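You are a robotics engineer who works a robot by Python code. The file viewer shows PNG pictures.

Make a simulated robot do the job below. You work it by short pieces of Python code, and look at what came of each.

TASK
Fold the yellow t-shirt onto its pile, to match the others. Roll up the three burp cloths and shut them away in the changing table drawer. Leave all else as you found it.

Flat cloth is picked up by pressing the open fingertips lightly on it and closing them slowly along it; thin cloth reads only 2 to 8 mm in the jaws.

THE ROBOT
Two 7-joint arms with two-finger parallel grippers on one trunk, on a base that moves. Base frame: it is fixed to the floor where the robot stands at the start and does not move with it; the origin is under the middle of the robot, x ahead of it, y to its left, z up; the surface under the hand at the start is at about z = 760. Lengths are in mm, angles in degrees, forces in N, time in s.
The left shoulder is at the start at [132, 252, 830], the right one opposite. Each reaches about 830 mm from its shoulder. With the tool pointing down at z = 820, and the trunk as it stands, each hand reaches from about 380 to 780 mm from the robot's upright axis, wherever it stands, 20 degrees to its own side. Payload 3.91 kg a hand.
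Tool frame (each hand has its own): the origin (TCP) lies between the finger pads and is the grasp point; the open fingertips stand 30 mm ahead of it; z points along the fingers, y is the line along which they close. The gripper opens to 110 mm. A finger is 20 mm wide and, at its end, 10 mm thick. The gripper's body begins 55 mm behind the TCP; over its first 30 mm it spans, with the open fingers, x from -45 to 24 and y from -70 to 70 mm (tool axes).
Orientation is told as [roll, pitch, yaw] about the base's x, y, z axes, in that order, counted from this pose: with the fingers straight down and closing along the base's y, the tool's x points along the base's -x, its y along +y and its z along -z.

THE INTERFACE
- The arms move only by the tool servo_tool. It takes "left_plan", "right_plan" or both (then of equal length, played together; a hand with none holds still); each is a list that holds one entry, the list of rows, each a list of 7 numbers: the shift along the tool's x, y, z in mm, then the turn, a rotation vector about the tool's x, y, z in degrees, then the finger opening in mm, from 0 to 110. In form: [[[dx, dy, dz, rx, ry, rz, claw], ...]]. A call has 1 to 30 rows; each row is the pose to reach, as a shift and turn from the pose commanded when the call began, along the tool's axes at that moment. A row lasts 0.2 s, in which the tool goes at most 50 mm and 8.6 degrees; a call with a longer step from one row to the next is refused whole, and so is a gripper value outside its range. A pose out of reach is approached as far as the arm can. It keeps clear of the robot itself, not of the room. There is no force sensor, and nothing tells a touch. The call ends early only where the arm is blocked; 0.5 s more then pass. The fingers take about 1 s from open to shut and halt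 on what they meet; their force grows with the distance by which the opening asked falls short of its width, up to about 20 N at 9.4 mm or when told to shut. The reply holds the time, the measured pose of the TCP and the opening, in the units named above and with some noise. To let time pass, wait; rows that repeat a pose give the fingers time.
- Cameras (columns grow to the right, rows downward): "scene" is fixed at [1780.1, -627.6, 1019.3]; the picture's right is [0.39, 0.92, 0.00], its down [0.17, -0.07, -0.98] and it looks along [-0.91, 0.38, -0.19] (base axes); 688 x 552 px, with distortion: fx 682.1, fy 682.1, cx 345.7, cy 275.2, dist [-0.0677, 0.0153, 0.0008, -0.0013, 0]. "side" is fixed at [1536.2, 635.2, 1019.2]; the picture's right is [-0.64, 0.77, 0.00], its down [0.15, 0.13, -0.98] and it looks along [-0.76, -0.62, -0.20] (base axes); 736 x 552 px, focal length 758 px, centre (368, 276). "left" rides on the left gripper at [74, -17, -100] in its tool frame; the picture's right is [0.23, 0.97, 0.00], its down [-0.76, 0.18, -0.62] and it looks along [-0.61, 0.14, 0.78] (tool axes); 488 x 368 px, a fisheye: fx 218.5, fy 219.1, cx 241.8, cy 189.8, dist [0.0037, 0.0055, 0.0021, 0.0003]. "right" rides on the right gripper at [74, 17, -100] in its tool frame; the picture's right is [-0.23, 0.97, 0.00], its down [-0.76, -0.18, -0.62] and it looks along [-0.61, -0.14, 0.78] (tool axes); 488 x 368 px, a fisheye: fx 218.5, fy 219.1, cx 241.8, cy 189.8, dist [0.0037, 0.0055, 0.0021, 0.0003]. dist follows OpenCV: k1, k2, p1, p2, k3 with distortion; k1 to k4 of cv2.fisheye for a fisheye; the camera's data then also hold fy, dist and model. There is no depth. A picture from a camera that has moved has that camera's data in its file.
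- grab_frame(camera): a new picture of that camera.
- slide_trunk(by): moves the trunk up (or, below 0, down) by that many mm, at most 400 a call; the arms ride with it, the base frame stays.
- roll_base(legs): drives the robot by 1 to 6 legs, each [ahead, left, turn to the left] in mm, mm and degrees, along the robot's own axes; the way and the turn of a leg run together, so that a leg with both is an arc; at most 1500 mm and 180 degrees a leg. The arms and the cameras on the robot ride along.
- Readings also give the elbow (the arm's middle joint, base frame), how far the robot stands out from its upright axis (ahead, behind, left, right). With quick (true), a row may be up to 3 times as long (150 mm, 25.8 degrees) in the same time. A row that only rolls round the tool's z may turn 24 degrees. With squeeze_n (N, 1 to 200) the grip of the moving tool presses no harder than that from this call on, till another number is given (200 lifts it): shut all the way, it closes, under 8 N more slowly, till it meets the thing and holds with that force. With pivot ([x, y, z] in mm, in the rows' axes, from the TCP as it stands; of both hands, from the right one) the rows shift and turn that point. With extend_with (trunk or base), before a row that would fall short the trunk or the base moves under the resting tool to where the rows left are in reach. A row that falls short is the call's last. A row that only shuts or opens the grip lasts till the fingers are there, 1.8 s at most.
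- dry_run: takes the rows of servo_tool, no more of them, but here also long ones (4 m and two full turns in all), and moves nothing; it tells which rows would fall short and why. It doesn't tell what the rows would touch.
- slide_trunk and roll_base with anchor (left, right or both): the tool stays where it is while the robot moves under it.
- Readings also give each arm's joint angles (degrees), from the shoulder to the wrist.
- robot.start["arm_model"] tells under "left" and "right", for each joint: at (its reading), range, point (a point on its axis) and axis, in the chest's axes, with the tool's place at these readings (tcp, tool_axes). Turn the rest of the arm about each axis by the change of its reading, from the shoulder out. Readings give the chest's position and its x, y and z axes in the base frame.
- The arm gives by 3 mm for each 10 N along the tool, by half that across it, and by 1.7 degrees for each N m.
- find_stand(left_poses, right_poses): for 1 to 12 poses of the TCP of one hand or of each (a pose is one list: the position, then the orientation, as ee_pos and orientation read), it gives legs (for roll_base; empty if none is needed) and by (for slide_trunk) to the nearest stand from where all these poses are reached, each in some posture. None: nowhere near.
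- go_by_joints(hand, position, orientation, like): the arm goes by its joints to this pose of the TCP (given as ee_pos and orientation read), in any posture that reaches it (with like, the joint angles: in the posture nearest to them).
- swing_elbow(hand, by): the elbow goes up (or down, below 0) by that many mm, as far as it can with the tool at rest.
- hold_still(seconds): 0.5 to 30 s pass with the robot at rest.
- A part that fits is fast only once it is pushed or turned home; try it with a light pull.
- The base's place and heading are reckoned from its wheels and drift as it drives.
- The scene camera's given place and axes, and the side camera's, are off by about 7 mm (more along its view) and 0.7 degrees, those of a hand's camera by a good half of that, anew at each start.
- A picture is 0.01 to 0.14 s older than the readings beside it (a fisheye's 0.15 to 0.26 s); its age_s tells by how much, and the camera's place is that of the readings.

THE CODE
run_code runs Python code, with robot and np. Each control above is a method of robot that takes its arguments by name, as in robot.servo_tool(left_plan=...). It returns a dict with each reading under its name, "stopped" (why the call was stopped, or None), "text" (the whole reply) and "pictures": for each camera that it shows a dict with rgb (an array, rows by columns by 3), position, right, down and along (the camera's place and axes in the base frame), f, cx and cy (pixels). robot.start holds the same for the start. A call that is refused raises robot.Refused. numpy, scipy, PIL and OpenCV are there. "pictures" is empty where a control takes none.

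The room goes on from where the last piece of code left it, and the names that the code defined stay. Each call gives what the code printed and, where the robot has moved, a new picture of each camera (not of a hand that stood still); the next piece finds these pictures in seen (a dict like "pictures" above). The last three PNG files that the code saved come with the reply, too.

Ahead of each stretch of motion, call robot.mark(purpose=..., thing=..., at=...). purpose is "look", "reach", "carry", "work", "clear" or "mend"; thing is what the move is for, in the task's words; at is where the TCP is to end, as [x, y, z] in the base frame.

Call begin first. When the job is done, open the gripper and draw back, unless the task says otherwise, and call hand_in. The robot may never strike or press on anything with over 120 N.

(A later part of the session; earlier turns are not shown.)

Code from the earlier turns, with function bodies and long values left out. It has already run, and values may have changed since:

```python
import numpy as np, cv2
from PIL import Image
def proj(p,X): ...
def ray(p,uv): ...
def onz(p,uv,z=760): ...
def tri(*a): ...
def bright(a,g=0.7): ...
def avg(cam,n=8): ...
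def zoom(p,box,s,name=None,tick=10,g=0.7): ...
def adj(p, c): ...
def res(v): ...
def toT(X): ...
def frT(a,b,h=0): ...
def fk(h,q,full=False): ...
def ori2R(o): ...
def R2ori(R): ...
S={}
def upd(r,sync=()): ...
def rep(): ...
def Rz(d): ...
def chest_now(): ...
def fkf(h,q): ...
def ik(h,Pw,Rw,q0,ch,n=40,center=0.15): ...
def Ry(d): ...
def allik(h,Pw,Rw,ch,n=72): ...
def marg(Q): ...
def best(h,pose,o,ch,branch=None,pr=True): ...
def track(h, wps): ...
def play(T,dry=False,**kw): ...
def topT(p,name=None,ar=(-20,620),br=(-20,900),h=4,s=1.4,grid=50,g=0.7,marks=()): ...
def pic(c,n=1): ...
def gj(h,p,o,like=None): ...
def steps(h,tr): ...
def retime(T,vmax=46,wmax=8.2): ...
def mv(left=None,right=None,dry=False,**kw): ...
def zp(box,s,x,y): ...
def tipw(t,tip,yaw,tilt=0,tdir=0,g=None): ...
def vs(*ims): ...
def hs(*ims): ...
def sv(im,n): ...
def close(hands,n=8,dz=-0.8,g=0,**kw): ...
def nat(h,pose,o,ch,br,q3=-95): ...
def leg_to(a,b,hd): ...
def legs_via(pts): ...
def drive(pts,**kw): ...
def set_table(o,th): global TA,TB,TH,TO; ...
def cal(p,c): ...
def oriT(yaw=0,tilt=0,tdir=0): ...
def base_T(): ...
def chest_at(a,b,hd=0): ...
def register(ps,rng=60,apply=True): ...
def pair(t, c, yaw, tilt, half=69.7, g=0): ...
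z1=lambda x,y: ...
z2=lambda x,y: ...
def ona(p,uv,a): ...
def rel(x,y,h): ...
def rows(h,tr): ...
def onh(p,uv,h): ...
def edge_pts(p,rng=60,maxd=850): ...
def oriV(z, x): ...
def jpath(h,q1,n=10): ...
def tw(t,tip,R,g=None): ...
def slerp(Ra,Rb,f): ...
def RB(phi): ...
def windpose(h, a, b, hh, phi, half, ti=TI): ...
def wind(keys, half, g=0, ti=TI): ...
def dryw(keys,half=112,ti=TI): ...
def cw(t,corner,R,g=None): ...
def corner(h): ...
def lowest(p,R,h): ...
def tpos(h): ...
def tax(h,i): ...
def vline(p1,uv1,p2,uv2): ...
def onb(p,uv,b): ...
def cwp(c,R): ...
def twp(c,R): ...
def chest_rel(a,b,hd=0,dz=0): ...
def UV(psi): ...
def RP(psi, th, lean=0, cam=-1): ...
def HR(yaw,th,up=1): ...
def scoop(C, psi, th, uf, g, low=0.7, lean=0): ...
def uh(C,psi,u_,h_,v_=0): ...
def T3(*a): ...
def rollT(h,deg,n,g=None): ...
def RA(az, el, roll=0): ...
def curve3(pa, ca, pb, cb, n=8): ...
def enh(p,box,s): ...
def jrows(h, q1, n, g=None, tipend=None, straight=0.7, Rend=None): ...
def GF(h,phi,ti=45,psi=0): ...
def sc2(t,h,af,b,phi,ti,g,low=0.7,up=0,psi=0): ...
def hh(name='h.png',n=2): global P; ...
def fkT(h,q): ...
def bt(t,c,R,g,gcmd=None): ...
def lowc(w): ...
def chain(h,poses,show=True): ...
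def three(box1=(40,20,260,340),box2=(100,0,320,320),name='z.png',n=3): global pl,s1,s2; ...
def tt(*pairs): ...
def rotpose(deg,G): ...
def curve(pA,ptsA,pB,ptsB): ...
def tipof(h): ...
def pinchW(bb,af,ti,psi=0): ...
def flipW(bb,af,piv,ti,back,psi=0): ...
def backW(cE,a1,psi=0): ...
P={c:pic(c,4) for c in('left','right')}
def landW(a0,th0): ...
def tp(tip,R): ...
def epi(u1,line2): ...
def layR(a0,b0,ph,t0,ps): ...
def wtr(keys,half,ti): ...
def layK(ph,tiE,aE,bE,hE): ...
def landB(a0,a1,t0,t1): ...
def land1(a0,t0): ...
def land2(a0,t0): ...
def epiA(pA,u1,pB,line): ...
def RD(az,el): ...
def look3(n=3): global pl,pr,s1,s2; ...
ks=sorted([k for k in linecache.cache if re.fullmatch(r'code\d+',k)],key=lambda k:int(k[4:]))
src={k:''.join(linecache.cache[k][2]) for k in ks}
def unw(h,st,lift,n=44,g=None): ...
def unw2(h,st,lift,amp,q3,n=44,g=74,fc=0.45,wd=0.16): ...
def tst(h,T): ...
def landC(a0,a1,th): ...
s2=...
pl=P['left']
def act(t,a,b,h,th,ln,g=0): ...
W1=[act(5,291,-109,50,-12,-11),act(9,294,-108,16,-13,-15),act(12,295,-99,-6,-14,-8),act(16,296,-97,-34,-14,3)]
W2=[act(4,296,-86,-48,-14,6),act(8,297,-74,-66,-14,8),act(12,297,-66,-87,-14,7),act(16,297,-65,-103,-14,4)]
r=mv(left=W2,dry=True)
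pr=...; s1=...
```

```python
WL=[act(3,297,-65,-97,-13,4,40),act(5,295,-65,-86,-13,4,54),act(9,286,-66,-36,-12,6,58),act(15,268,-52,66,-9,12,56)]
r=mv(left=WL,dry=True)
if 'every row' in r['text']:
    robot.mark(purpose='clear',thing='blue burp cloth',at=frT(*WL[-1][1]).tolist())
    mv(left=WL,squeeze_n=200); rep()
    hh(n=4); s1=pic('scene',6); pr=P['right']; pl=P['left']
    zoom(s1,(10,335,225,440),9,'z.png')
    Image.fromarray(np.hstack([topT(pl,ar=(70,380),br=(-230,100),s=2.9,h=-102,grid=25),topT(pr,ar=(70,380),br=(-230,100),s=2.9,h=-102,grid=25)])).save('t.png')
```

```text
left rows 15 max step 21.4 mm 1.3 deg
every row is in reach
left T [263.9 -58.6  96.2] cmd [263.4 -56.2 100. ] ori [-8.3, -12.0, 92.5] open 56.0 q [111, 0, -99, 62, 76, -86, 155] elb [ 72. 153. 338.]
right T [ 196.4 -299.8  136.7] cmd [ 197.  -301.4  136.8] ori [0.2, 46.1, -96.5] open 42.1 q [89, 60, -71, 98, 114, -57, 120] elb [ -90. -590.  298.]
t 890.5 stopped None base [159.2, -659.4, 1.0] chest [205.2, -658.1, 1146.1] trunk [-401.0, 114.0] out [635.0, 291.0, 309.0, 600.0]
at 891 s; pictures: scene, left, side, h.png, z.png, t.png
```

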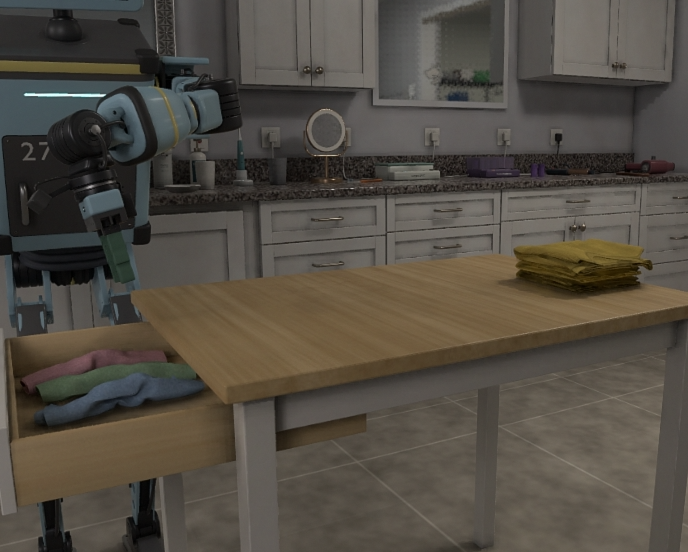

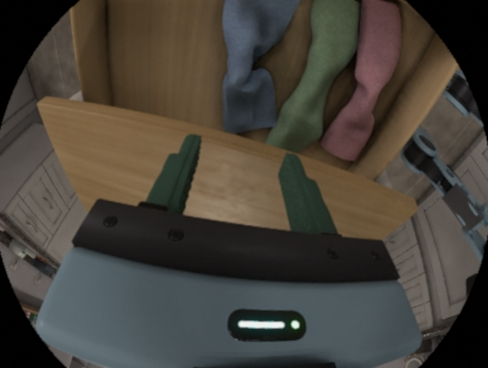

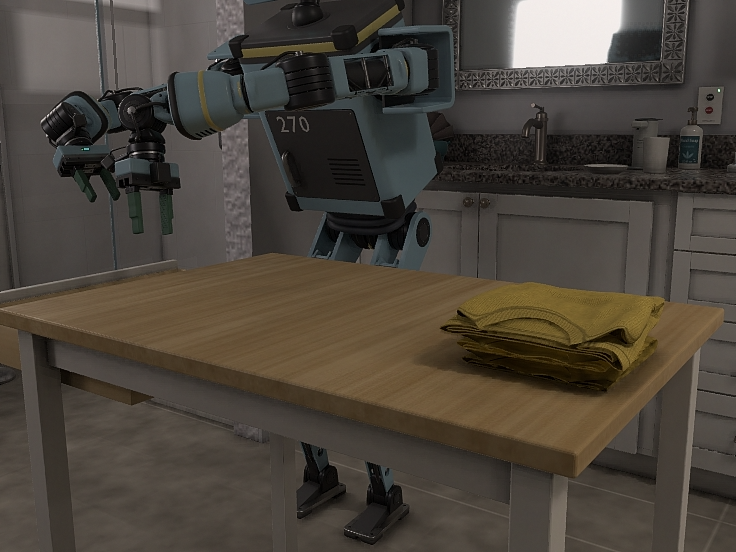

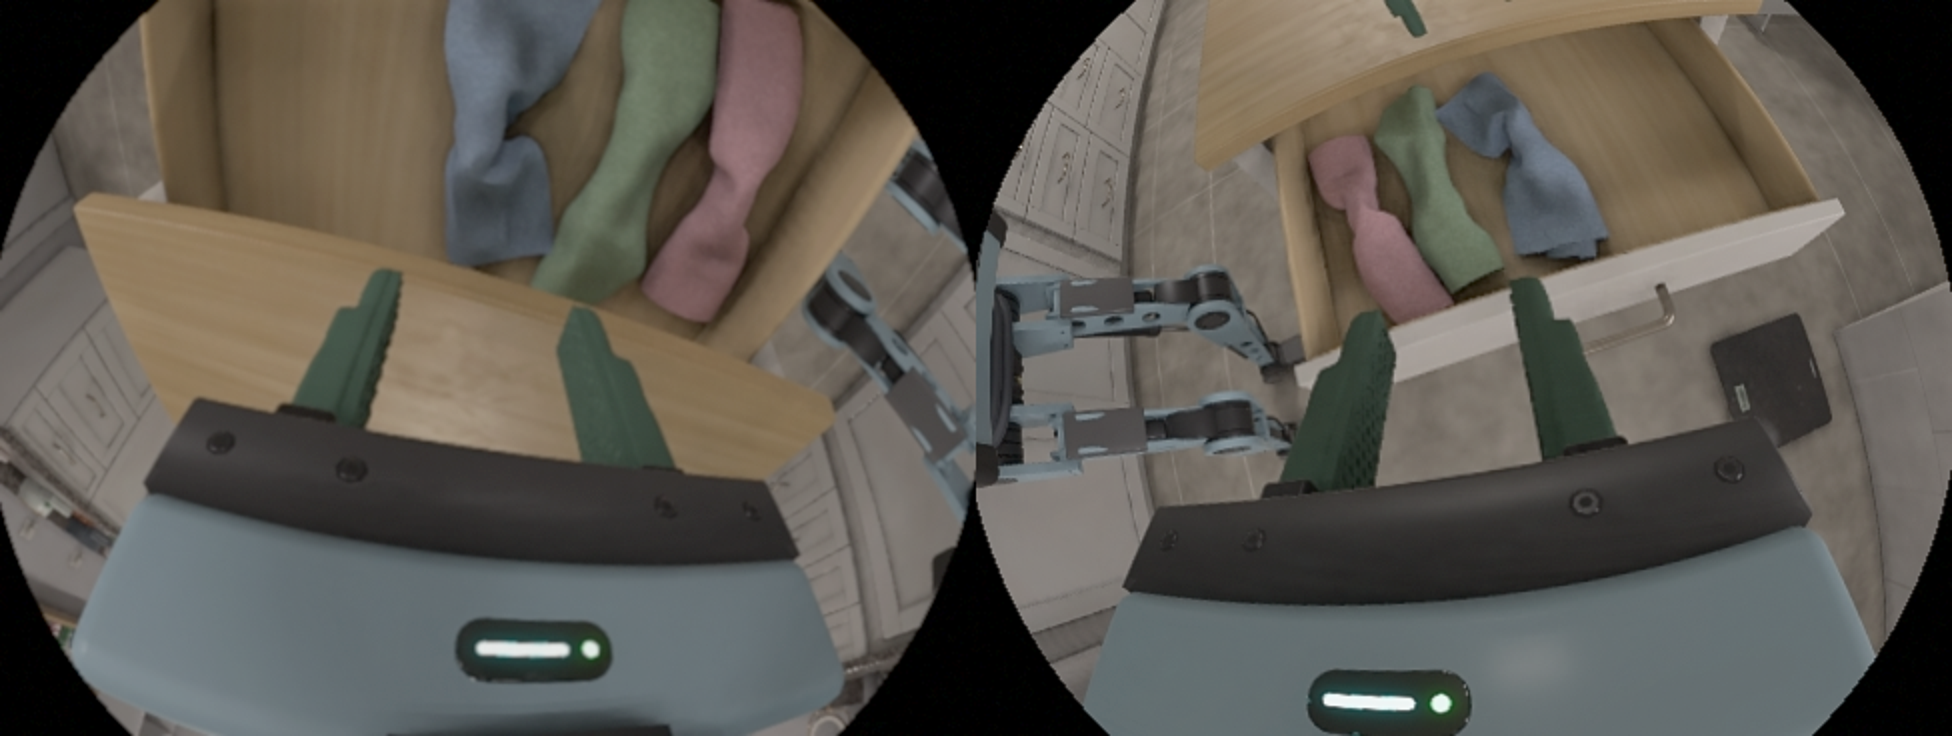

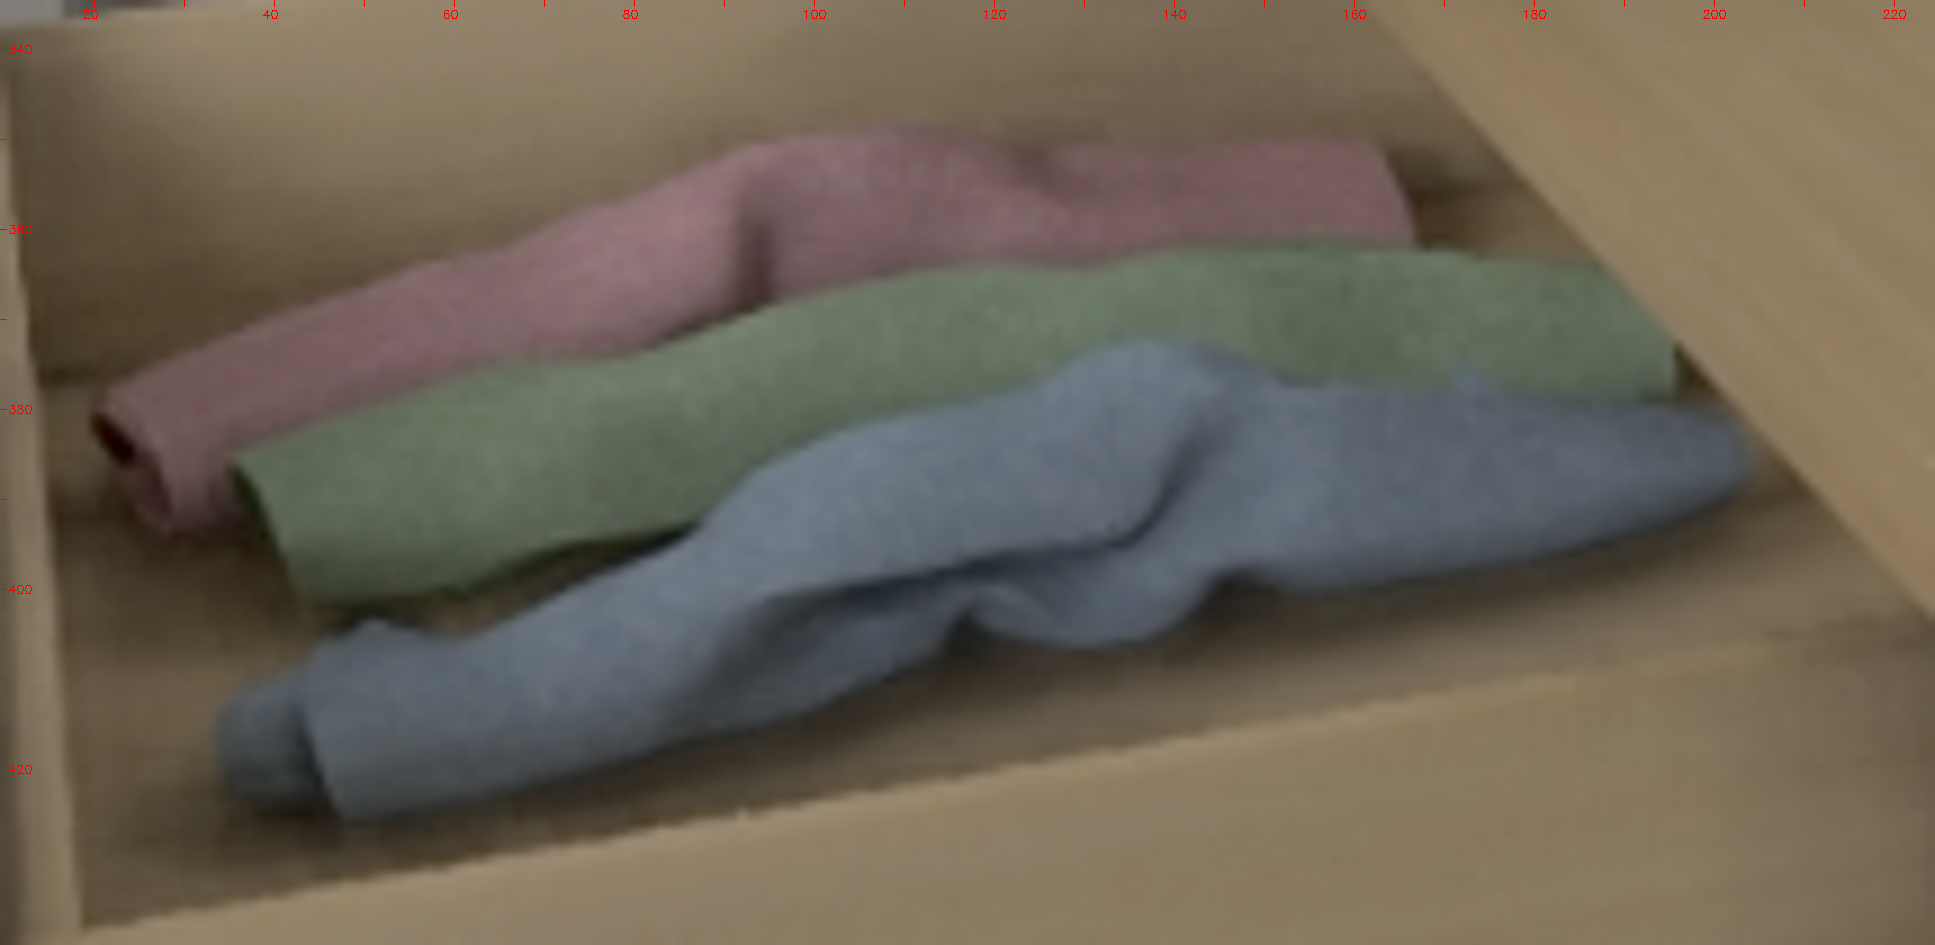

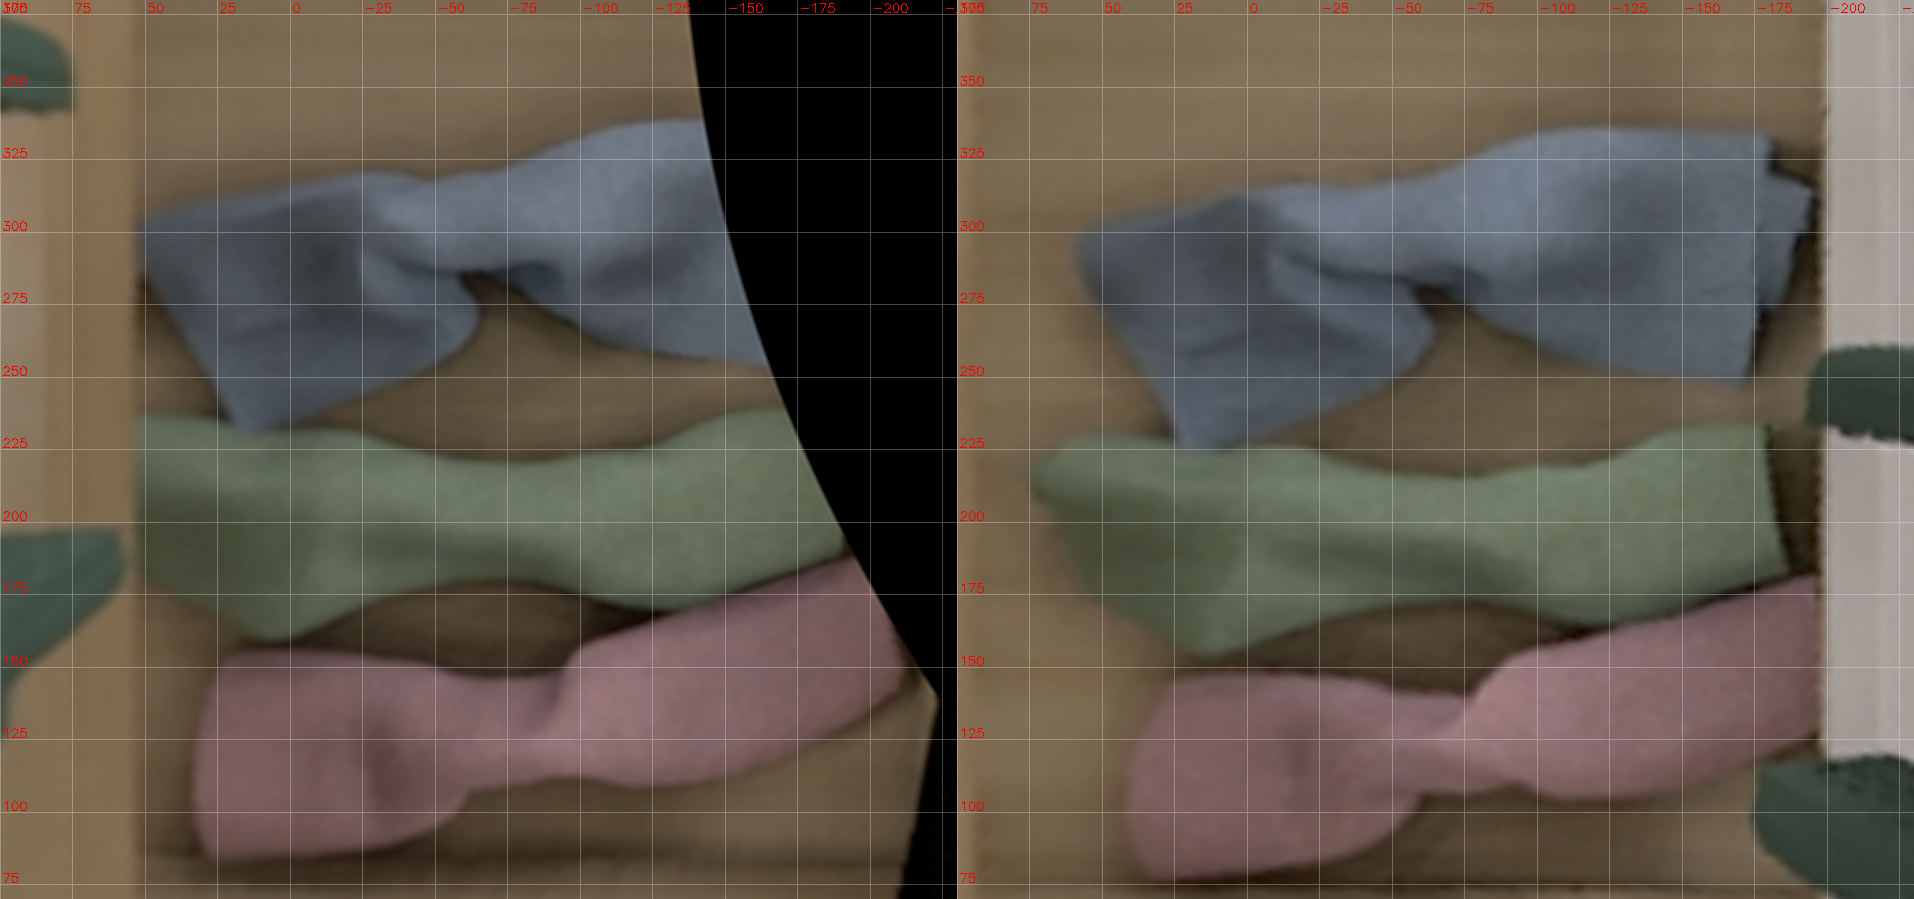

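```python
pr=pic('right',10); pl=pic('left',10); s1=pic('scene',10)
Image.fromarray(np.hstack([zoom(pr,(215,25,330,140),8,g=0.55),zoom(pl,(205,0,320,140),7,g=0.55)[:920]])).save('z.png')
for nm,u1,u2 in(('R end far corner',(48,425),(315,120)),('R flap corner',(51,404),(268,127)),('L flap corner',(173,376),(230,55)),('L end',(204,384),(255,37))):
    print(nm,tt((s1,u1),(pr,u2)))
for nm,a_,b_,ti_ in(('right half',304,-138,4),('left half',285,-2,36)):
    ps=[tp((250,-200,90),GF('right',-5,(46+ti_)/2)),tp((a_-10,b_-25-ti_,0),GF('right',-12,ti_)),tp((a_,b_,-108),GF('right',-12,ti_))]+[tp((a_-0.1*ph,b_,-104),GF('right',ph,ti_)) for ph in range(-5,51,5)]
    print(nm,end=' '); chain('right',ps)
print(S['chest position'],toT(S['chest position']))
```

```text
R end far corner (array([ 333.1, -179.4, -112.1]), [0.6, 0.6])
R flap corner (array([ 245.8, -167.5, -112.1]), [1.3, 1.3])
L flap corner (array([ 227.9,   22.2, -104. ]), [1.3, 1.3])
L end (array([ 295.3,   54.6, -103.3]), [0.2, 0.2])
right half right hand would fall short: row 2, 3, 4, 5, 6, 7, 8, 9, 10, 11, 12, 13, 14, 15 (row 2: the arm would meet the other arm; short by 36.0 mm and 7.0 degrees; no clear posture reaches the last pose from here; it does with the base 100.0 mm ahead and 0.0 to the left and the trunk moved by -300.0; with extend_with the robot looks for a place from which the rows are in reach)
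left half right hand would fall short: row 2, 3, 4, 5, 6, 7, 8, 9, 10, 11, 12, 13, 14, 15 (row 2: the arm would meet the other arm; short by 46.0 mm and 2.0 degrees; the last pose is in reach with the trunk moved by -300.0 mm; with extend_with the robot looks for a place from which the rows are in reach)
[205.2, -658.1, 1146.1] [-277.9  -63.8  386.6]
at 891 s; pictures: scene, side, z.png
```

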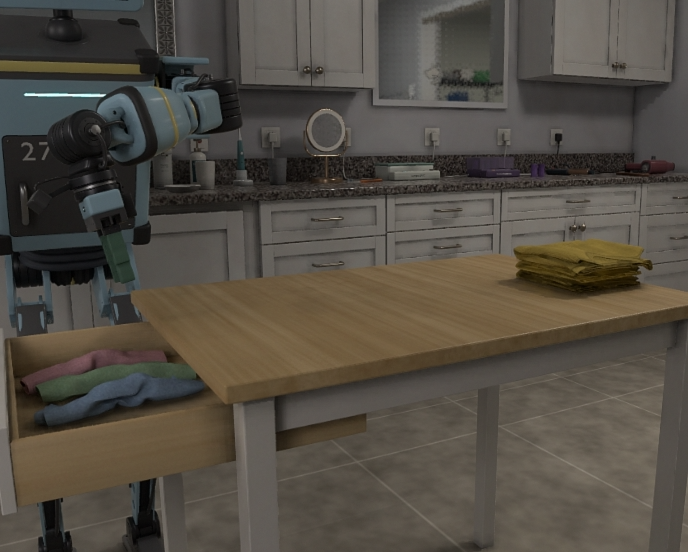

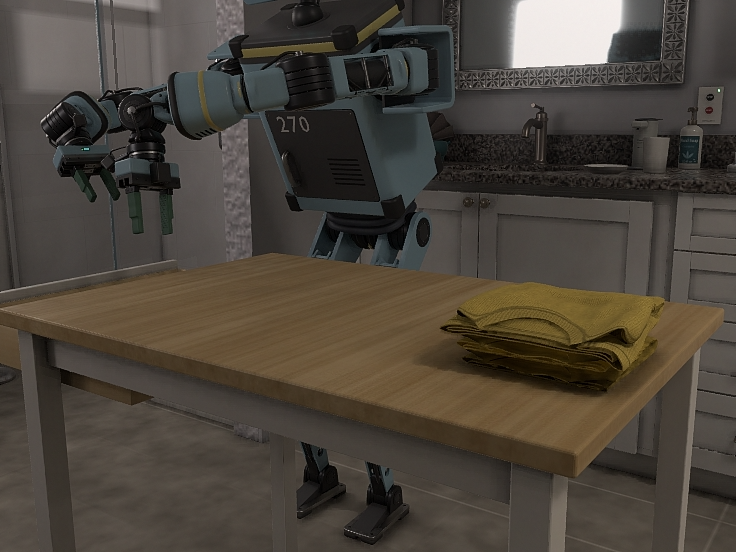

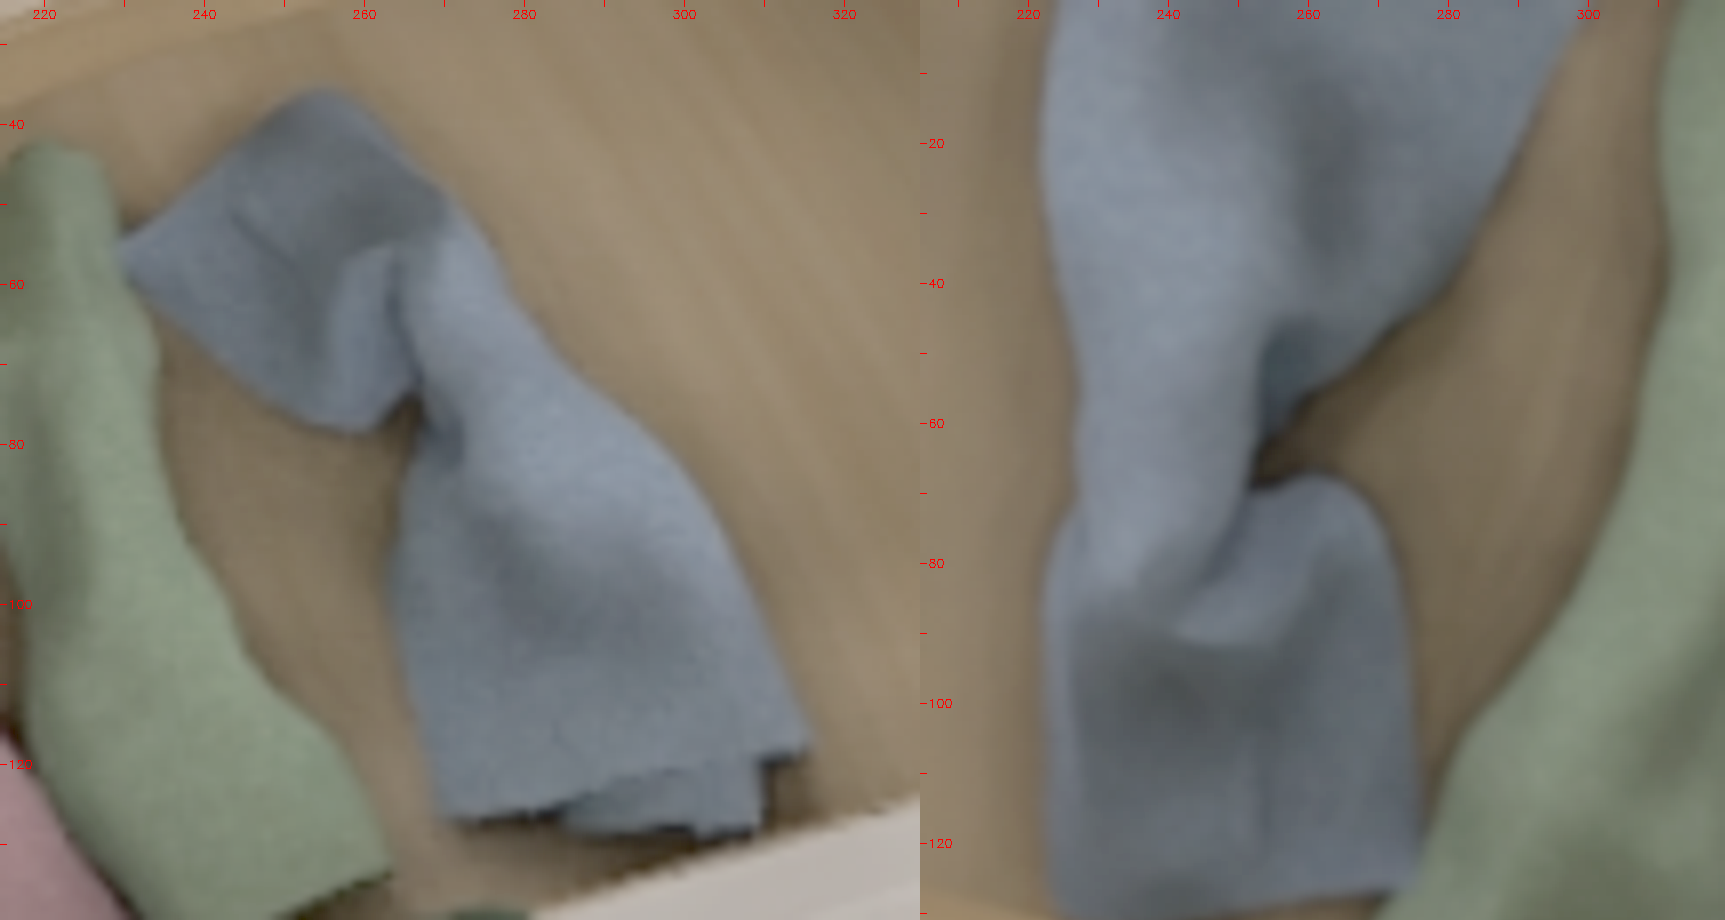

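```python
def chain2(hm,poses,park):
    ho='left' if hm=='right' else 'right'
    A=[(frT(*p),R,0) for p,R in poses]; B=[(frT(*park[0]),park[1],50)]*len(A)
    r=robot.dry_run(**{hm+'_plan':[rows(hm,A)],ho+'_plan':[rows(ho,B)]}); print(r['text'][:330]); return r
parkL=tp((170,230,130),GF('left',0,35))
for nm,a_,b_,ti_ in(('right half',304,-138,4),('left half',285,-2,36)):
    ps=[tp((200,-270,110),GF('right',0,44,-6)),tp((250,-200,90),GF('right',-5,(46+ti_)/2)),tp((a_-10,b_-25-ti_,0),GF('right',-12,ti_)),tp((a_,b_,-108),GF('right',-15,ti_))]+[tp((a_-0.1*ph,b_,-104),GF('right',ph,ti_)) for ph in range(-10,41,5)]
    print(nm,'row 5 = -10 deg, +5 per row:',end=' '); chain2('right',ps,parkL)
for nm,a_,b_,ln in(('right half',304,-138,0),('left half',285,-2,36),('left half',285,-12,28)):
    ps=[tp((a_-10,b_-25-ln,0),RP(0,-20,ln,-1)),tp((a_,b_,-108),RP(0,-25,ln,-1))]+[tp((a_,b_,-104),RP(0,ph,ln,-1)) for ph in range(-20,11,5)]
    print('LEFT',nm,'row 3 = -20:',end=' '); chain('left',ps)
```

```text
right half row 5 = -10 deg, +5 per row: right hand would fall short: row 8, 9, 10, 11, 12, 13, 14, 15 (row 8: the arm is stretched; short by 2.0 mm and 5.0 degrees; no clear posture reaches the last pose from here; it does with the base 100.0 mm ahead and 0.0 to the left and the trunk moved by -300.0; with extend_with the robot looks for a place from which the rows ar
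left half row 5 = -10 deg, +5 per row: right hand would fall short: row 7, 8, 9, 10, 11, 12, 13, 14, 15 (row 7: the arm is stretched; short by 3.0 mm and 2.0 degrees; the last pose is in reach with the trunk moved by -400.0 mm; with extend_with the robot looks for a place from which the rows are in reach)
LEFT right half row 3 = -20: left hand would fall short: row 2, 3, 4, 5, 6, 7, 8, 9 (row 2: the arm would meet the robot's body; short by 38.0 mm and 2.0 degrees; no clear posture reaches the last pose from here; it does with the base 100.0 mm ahead and 0.0 to the left and the trunk moved by -150.0; with extend_with the robot looks for a place from which the rows are in reach)
LEFT left half row 3 = -20: left hand would fall short: row 1, 2, 3, 4, 5, 6, 7, 8, 9 (row 1: the arm would meet the robot's body; short by 24.0 mm and 8.0 degrees; the last pose is in reach with the trunk moved by -350.0 mm; with extend_with the robot looks for a place from which the rows are in reach)
LEFT left half row 3 = -20: left hand would fall short: row 3, 4, 5, 6, 7, 8, 9 (row 3: the arm would meet the robot's body; short by 4.0 mm and 3.0 degrees; the last pose is in reach with the trunk moved by -300.0 mm; with extend_with the robot looks for a place from which the rows are in reach)
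at 891 s; pictures: scene, side
```

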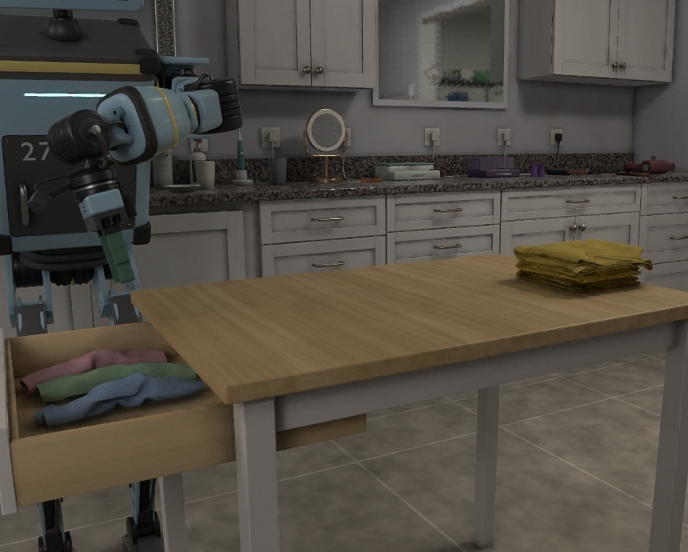

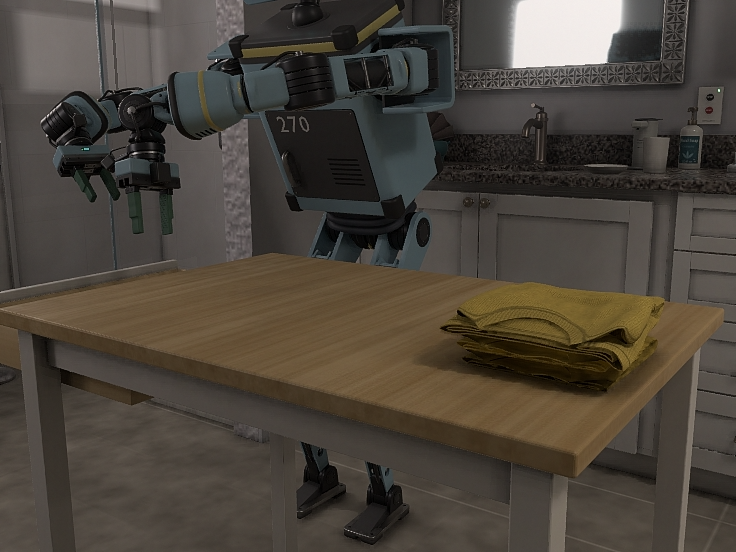

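```python
RG1_=GF('right',-4,3)
WL=[tw(7,(225,90,128),GF('left',-3,8),62),tw(16,(140,270,140),GF('left',0,30),70)]
WR=[tw(5,(208,-268,114),GF('right',0,42,-7),44),tw(12,(268,-180,62),GF('right',-4,18,-3),62),tw(18,(298,-148,-30),GF('right',-5,5),70),tw(21,(302,-146,-68),RG1_,70)]
r=mv(left=WL,right=WR,dry=True)
hp=[(x,y,z) for x in(-24,24) for y in(-68,68) for z in(-55,-100)]+[(-45,y,z) for y in(-16,16) for z in(-55,-88)]+[(x,y,z) for x in(-10,10) for y in(-48,48) for z in(30,-50)]+[(74+dx,17+dy,-100+dz) for dx in(-16,16) for dy in(-16,16) for dz in(-16,16)]
def clr(T):
    # least gap of the right hand's corner points to the table top, the drawer's front wall and its panel
    boxes={'table':((0,603),(0,877),(-30,0)),'wall':((65,538),(-228,-216),(-130,-46)),'panel':((55,550),(-245,-228),(-150,-28))}; o={}
    X=np.array([toT(p+R@np.array(q)) for p,R,g in T for q in hp])
    for k,B in boxes.items():
        B=np.array(B); o[k]=np.linalg.norm(np.maximum(0,np.maximum(B[:,0]-X,X-B[:,1])),axis=1).min().round()
    return o
print(clr(track('right',WR+[tw(25,(303,-146,-112),RG1_,70)])))
if 'every row' in r['text']:
    robot.mark(purpose='mend',thing='blue burp cloth',at=frT(303,-146,-80).tolist())
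    mv(left=WL,right=WR); rep(); print(toT(np.array(S['right_ee_pos'])+30*ori2R(S['right_orientation'])[:,2]).round(1))
    hh(n=4); s1=pic('scene',6); pr=P['right']
    zoom(s1,(10,325,225,440),9,'z.png')
    topT(pr,'t.png',ar=(190,390),br=(-230,100),s=4,h=-106,grid=25)
```

```text
left rows 21 max step 28.4 mm 3.2 deg
right rows 21 max step 22.2 mm 4.3 deg
every row is in reach
{'table': np.float64(62.0), 'wall': np.float64(26.0), 'panel': np.float64(33.0)}
left T [141.7 282.5 166.7] cmd [140. 285. 166.] ori [0.8, 29.5, 91.6] open 70.2 q [101, 73, -79, 102, 112, -74, 115] elb [-137.  498.  351.]
right T [ 300.9 -145.1  -37.8] cmd [ 299.9 -147.6  -38.1] ori [4.2, 3.1, -88.4] open 69.9 q [95, 6, -93, 46, 78, -66, 131] elb [  52. -325.  256.]
t 895.3 stopped None base [159.1, -659.4, 1.0] chest [205.0, -658.1, 1146.7] trunk [-401.0, 114.0] out [676.0, 291.0, 630.0, 330.0]
[ 303.1 -143.5  -67.7]
at 895 s; pictures: scene, right, left, side, h.png, z.png, t.png
```

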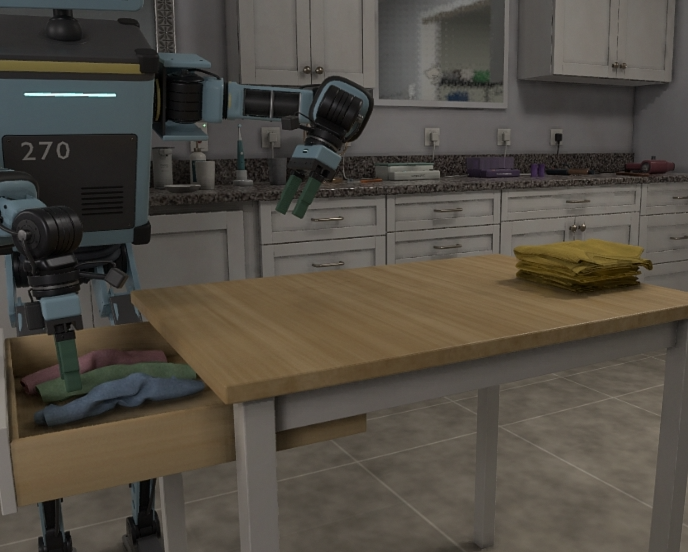

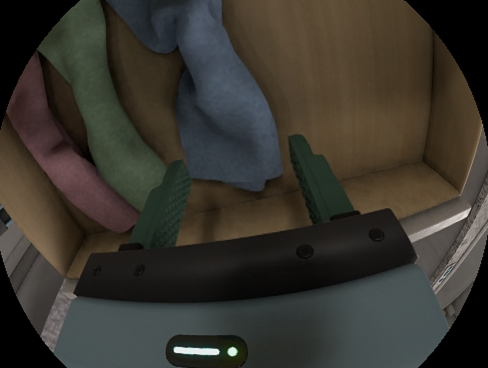

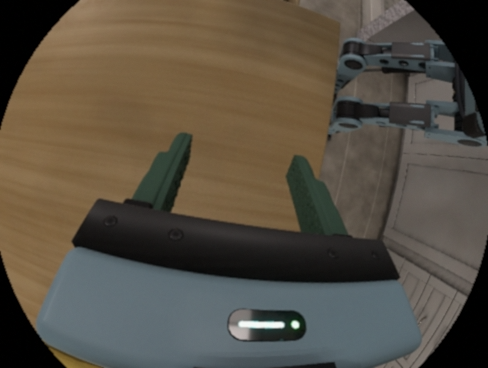

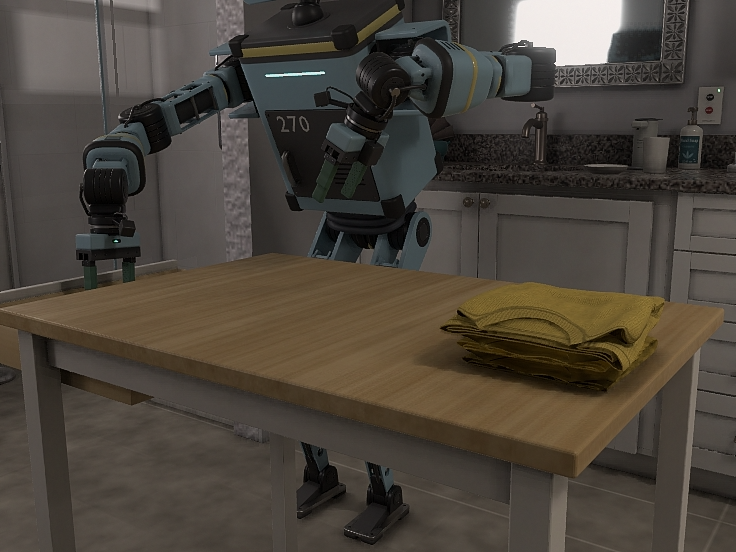

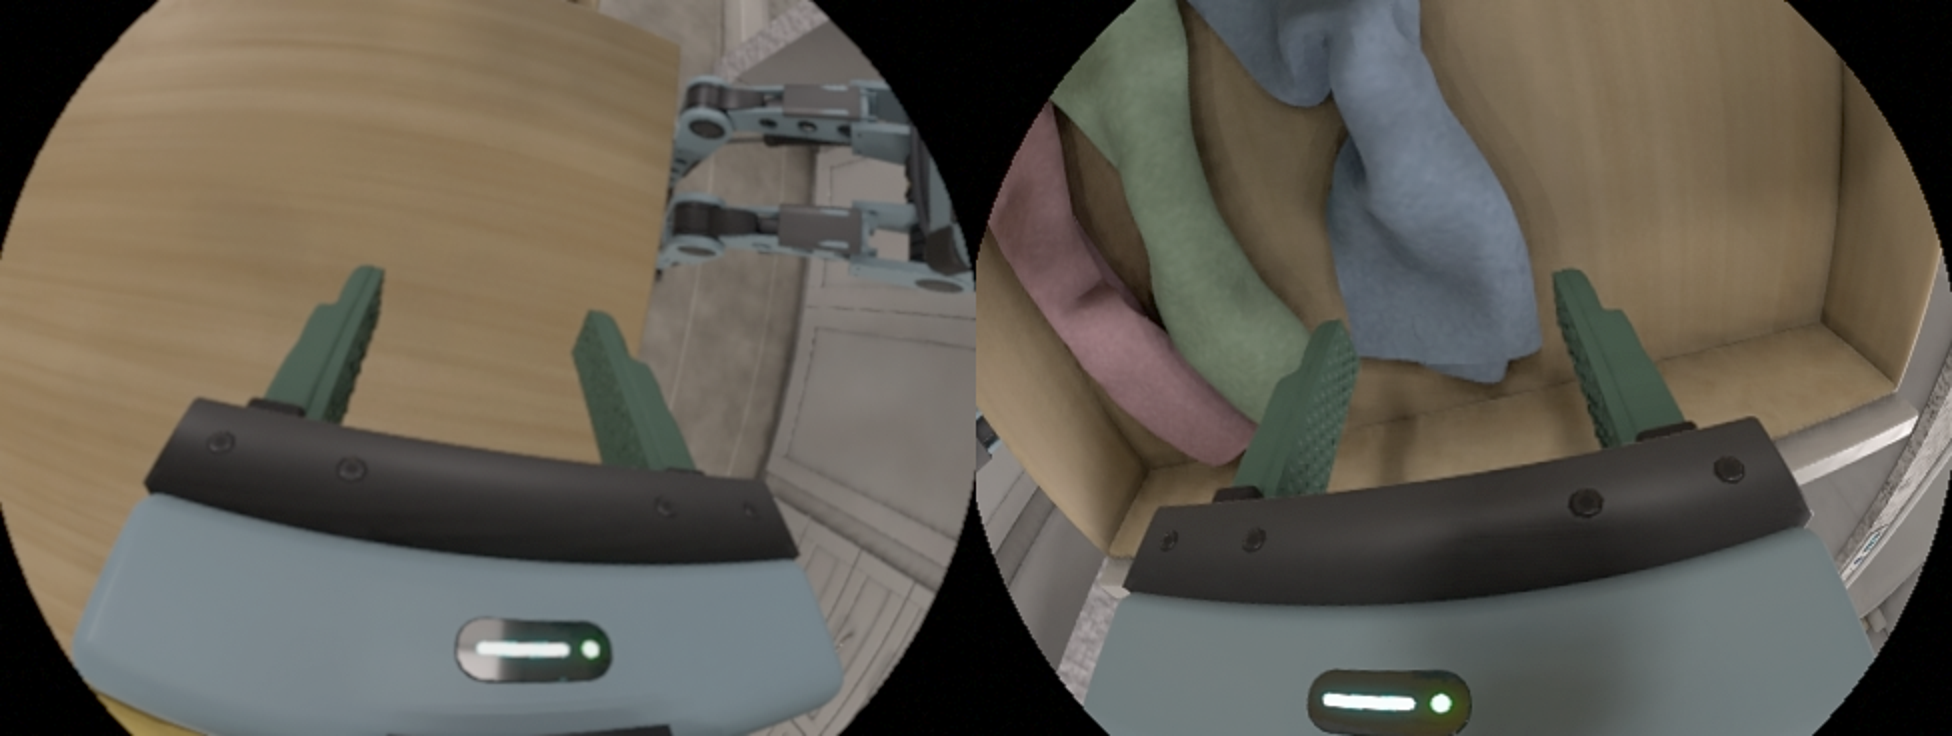

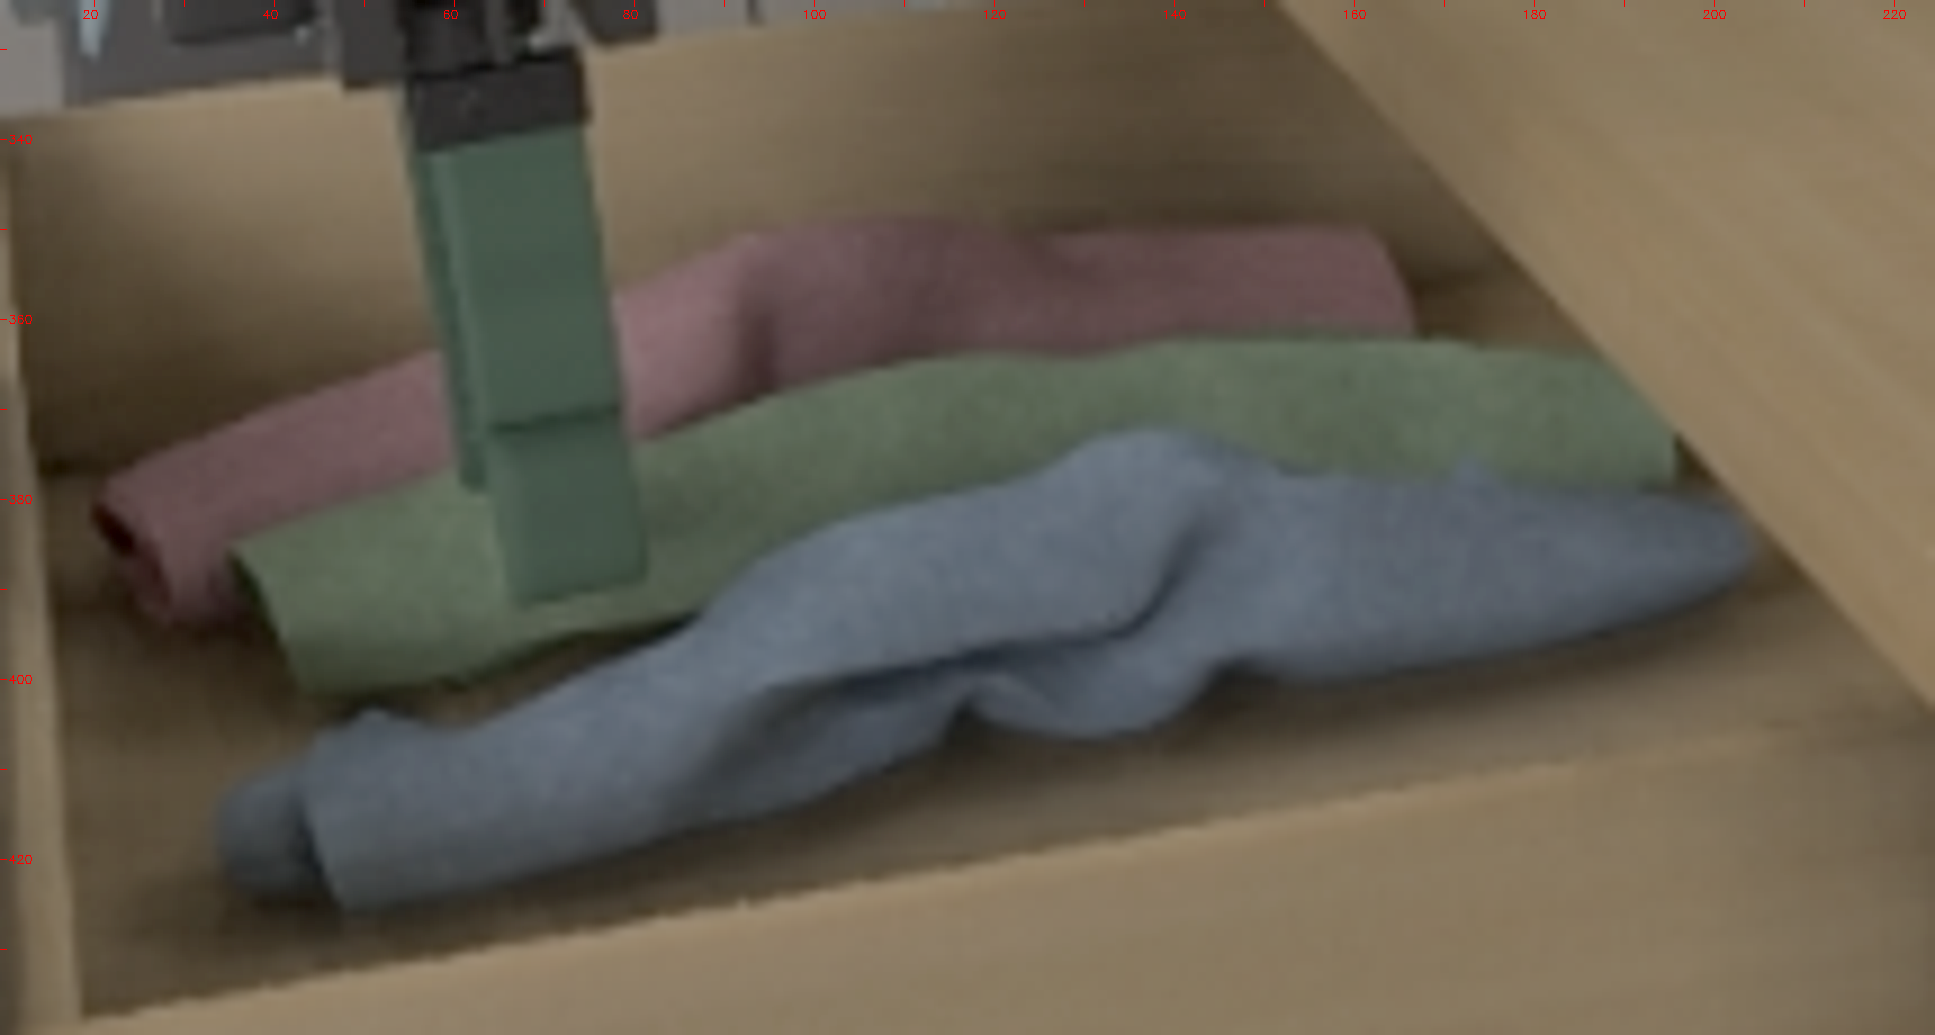

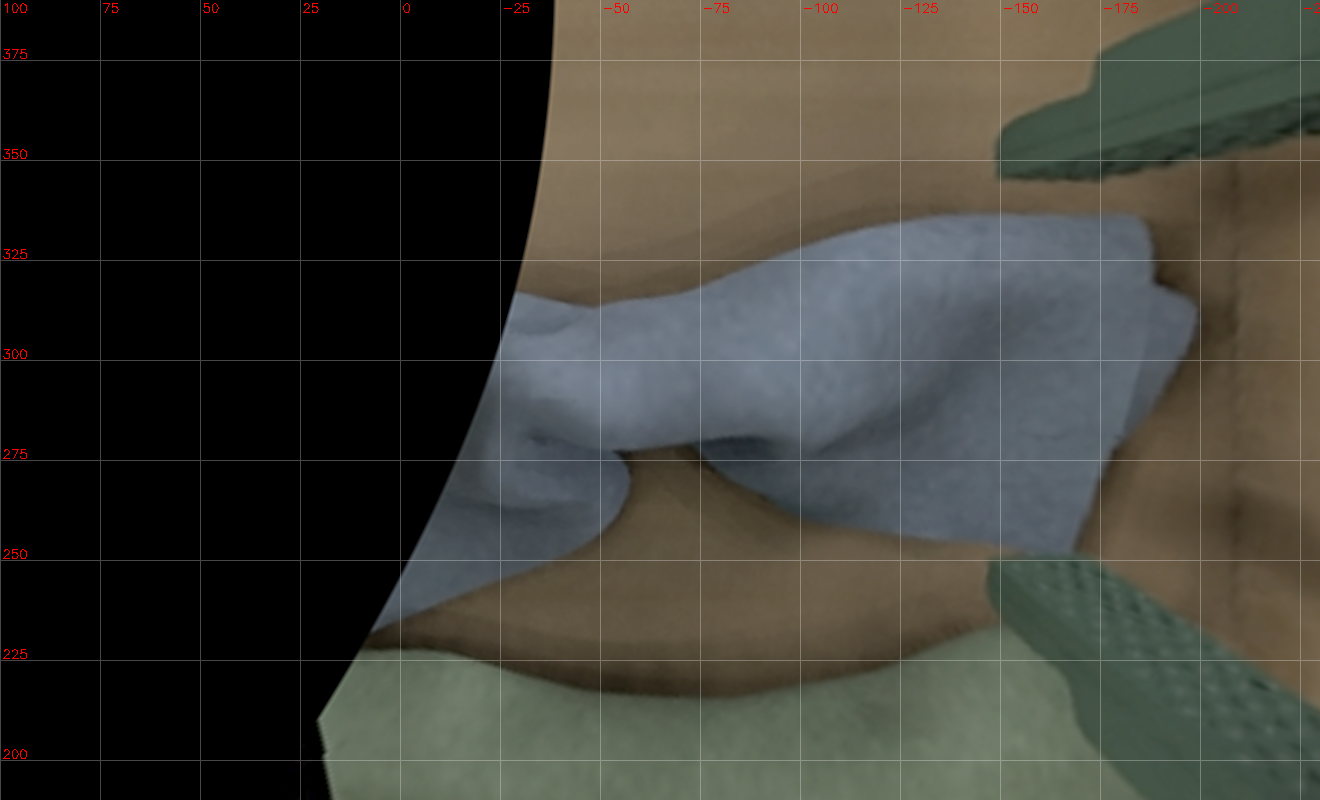

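```python
WR=[tw(4,(304,-150,-100),RG1_,71),tw(6,(304.5,-151,-110),RG1_,71),tw(9,(304,-151,-111),GF('right',-3,3),44),tw(12,(303,-151,-112),GF('right',-2,3),24),tw(13,(303,-151,-112),GF('right',-2,3),17)]
r=mv(right=WR,dry=True)
if 'every row' in r['text']:
    robot.mark(purpose='mend',thing='blue burp cloth',at=frT(*WR[-1][1]).tolist())
    mv(right=WR,squeeze_n=4); rep(); print(toT(np.array(S['right_ee_pos'])+30*ori2R(S['right_orientation'])[:,2]).round(1))
    hh(n=4); s1=pic('scene',6); pr=P['right']
    zoom(s1,(10,335,225,440),9,'z.png')
    zoom(pr,(120,0,340,240),5,'t.png',g=0.55)
```

```text
right rows 13 max step 9.5 mm 0.4 deg
every row is in reach
left T [141.7 282.5 166.6] cmd [140. 285. 166.] ori [0.8, 29.5, 91.6] open 70.2 q [101, 73, -79, 102, 112, -74, 115] elb [-137.  498.  351.]
right T [ 303.6 -151.1  -81.8] cmd [ 302.  -152.6  -82.1] ori [2.3, 3.1, -88.5] open 15.9 q [91, -1, -91, 27, 79, -64, 120] elb [  39. -281.  236.]
t 900.4 stopped None base [159.2, -659.4, 1.0] chest [205.0, -658.1, 1146.7] trunk [-401.0, 114.0] out [680.0, 291.0, 630.0, 308.0]
[ 304.8 -149.4 -111.7]
at 900 s; pictures: scene, right, side, h.png, z.png, t.png
```

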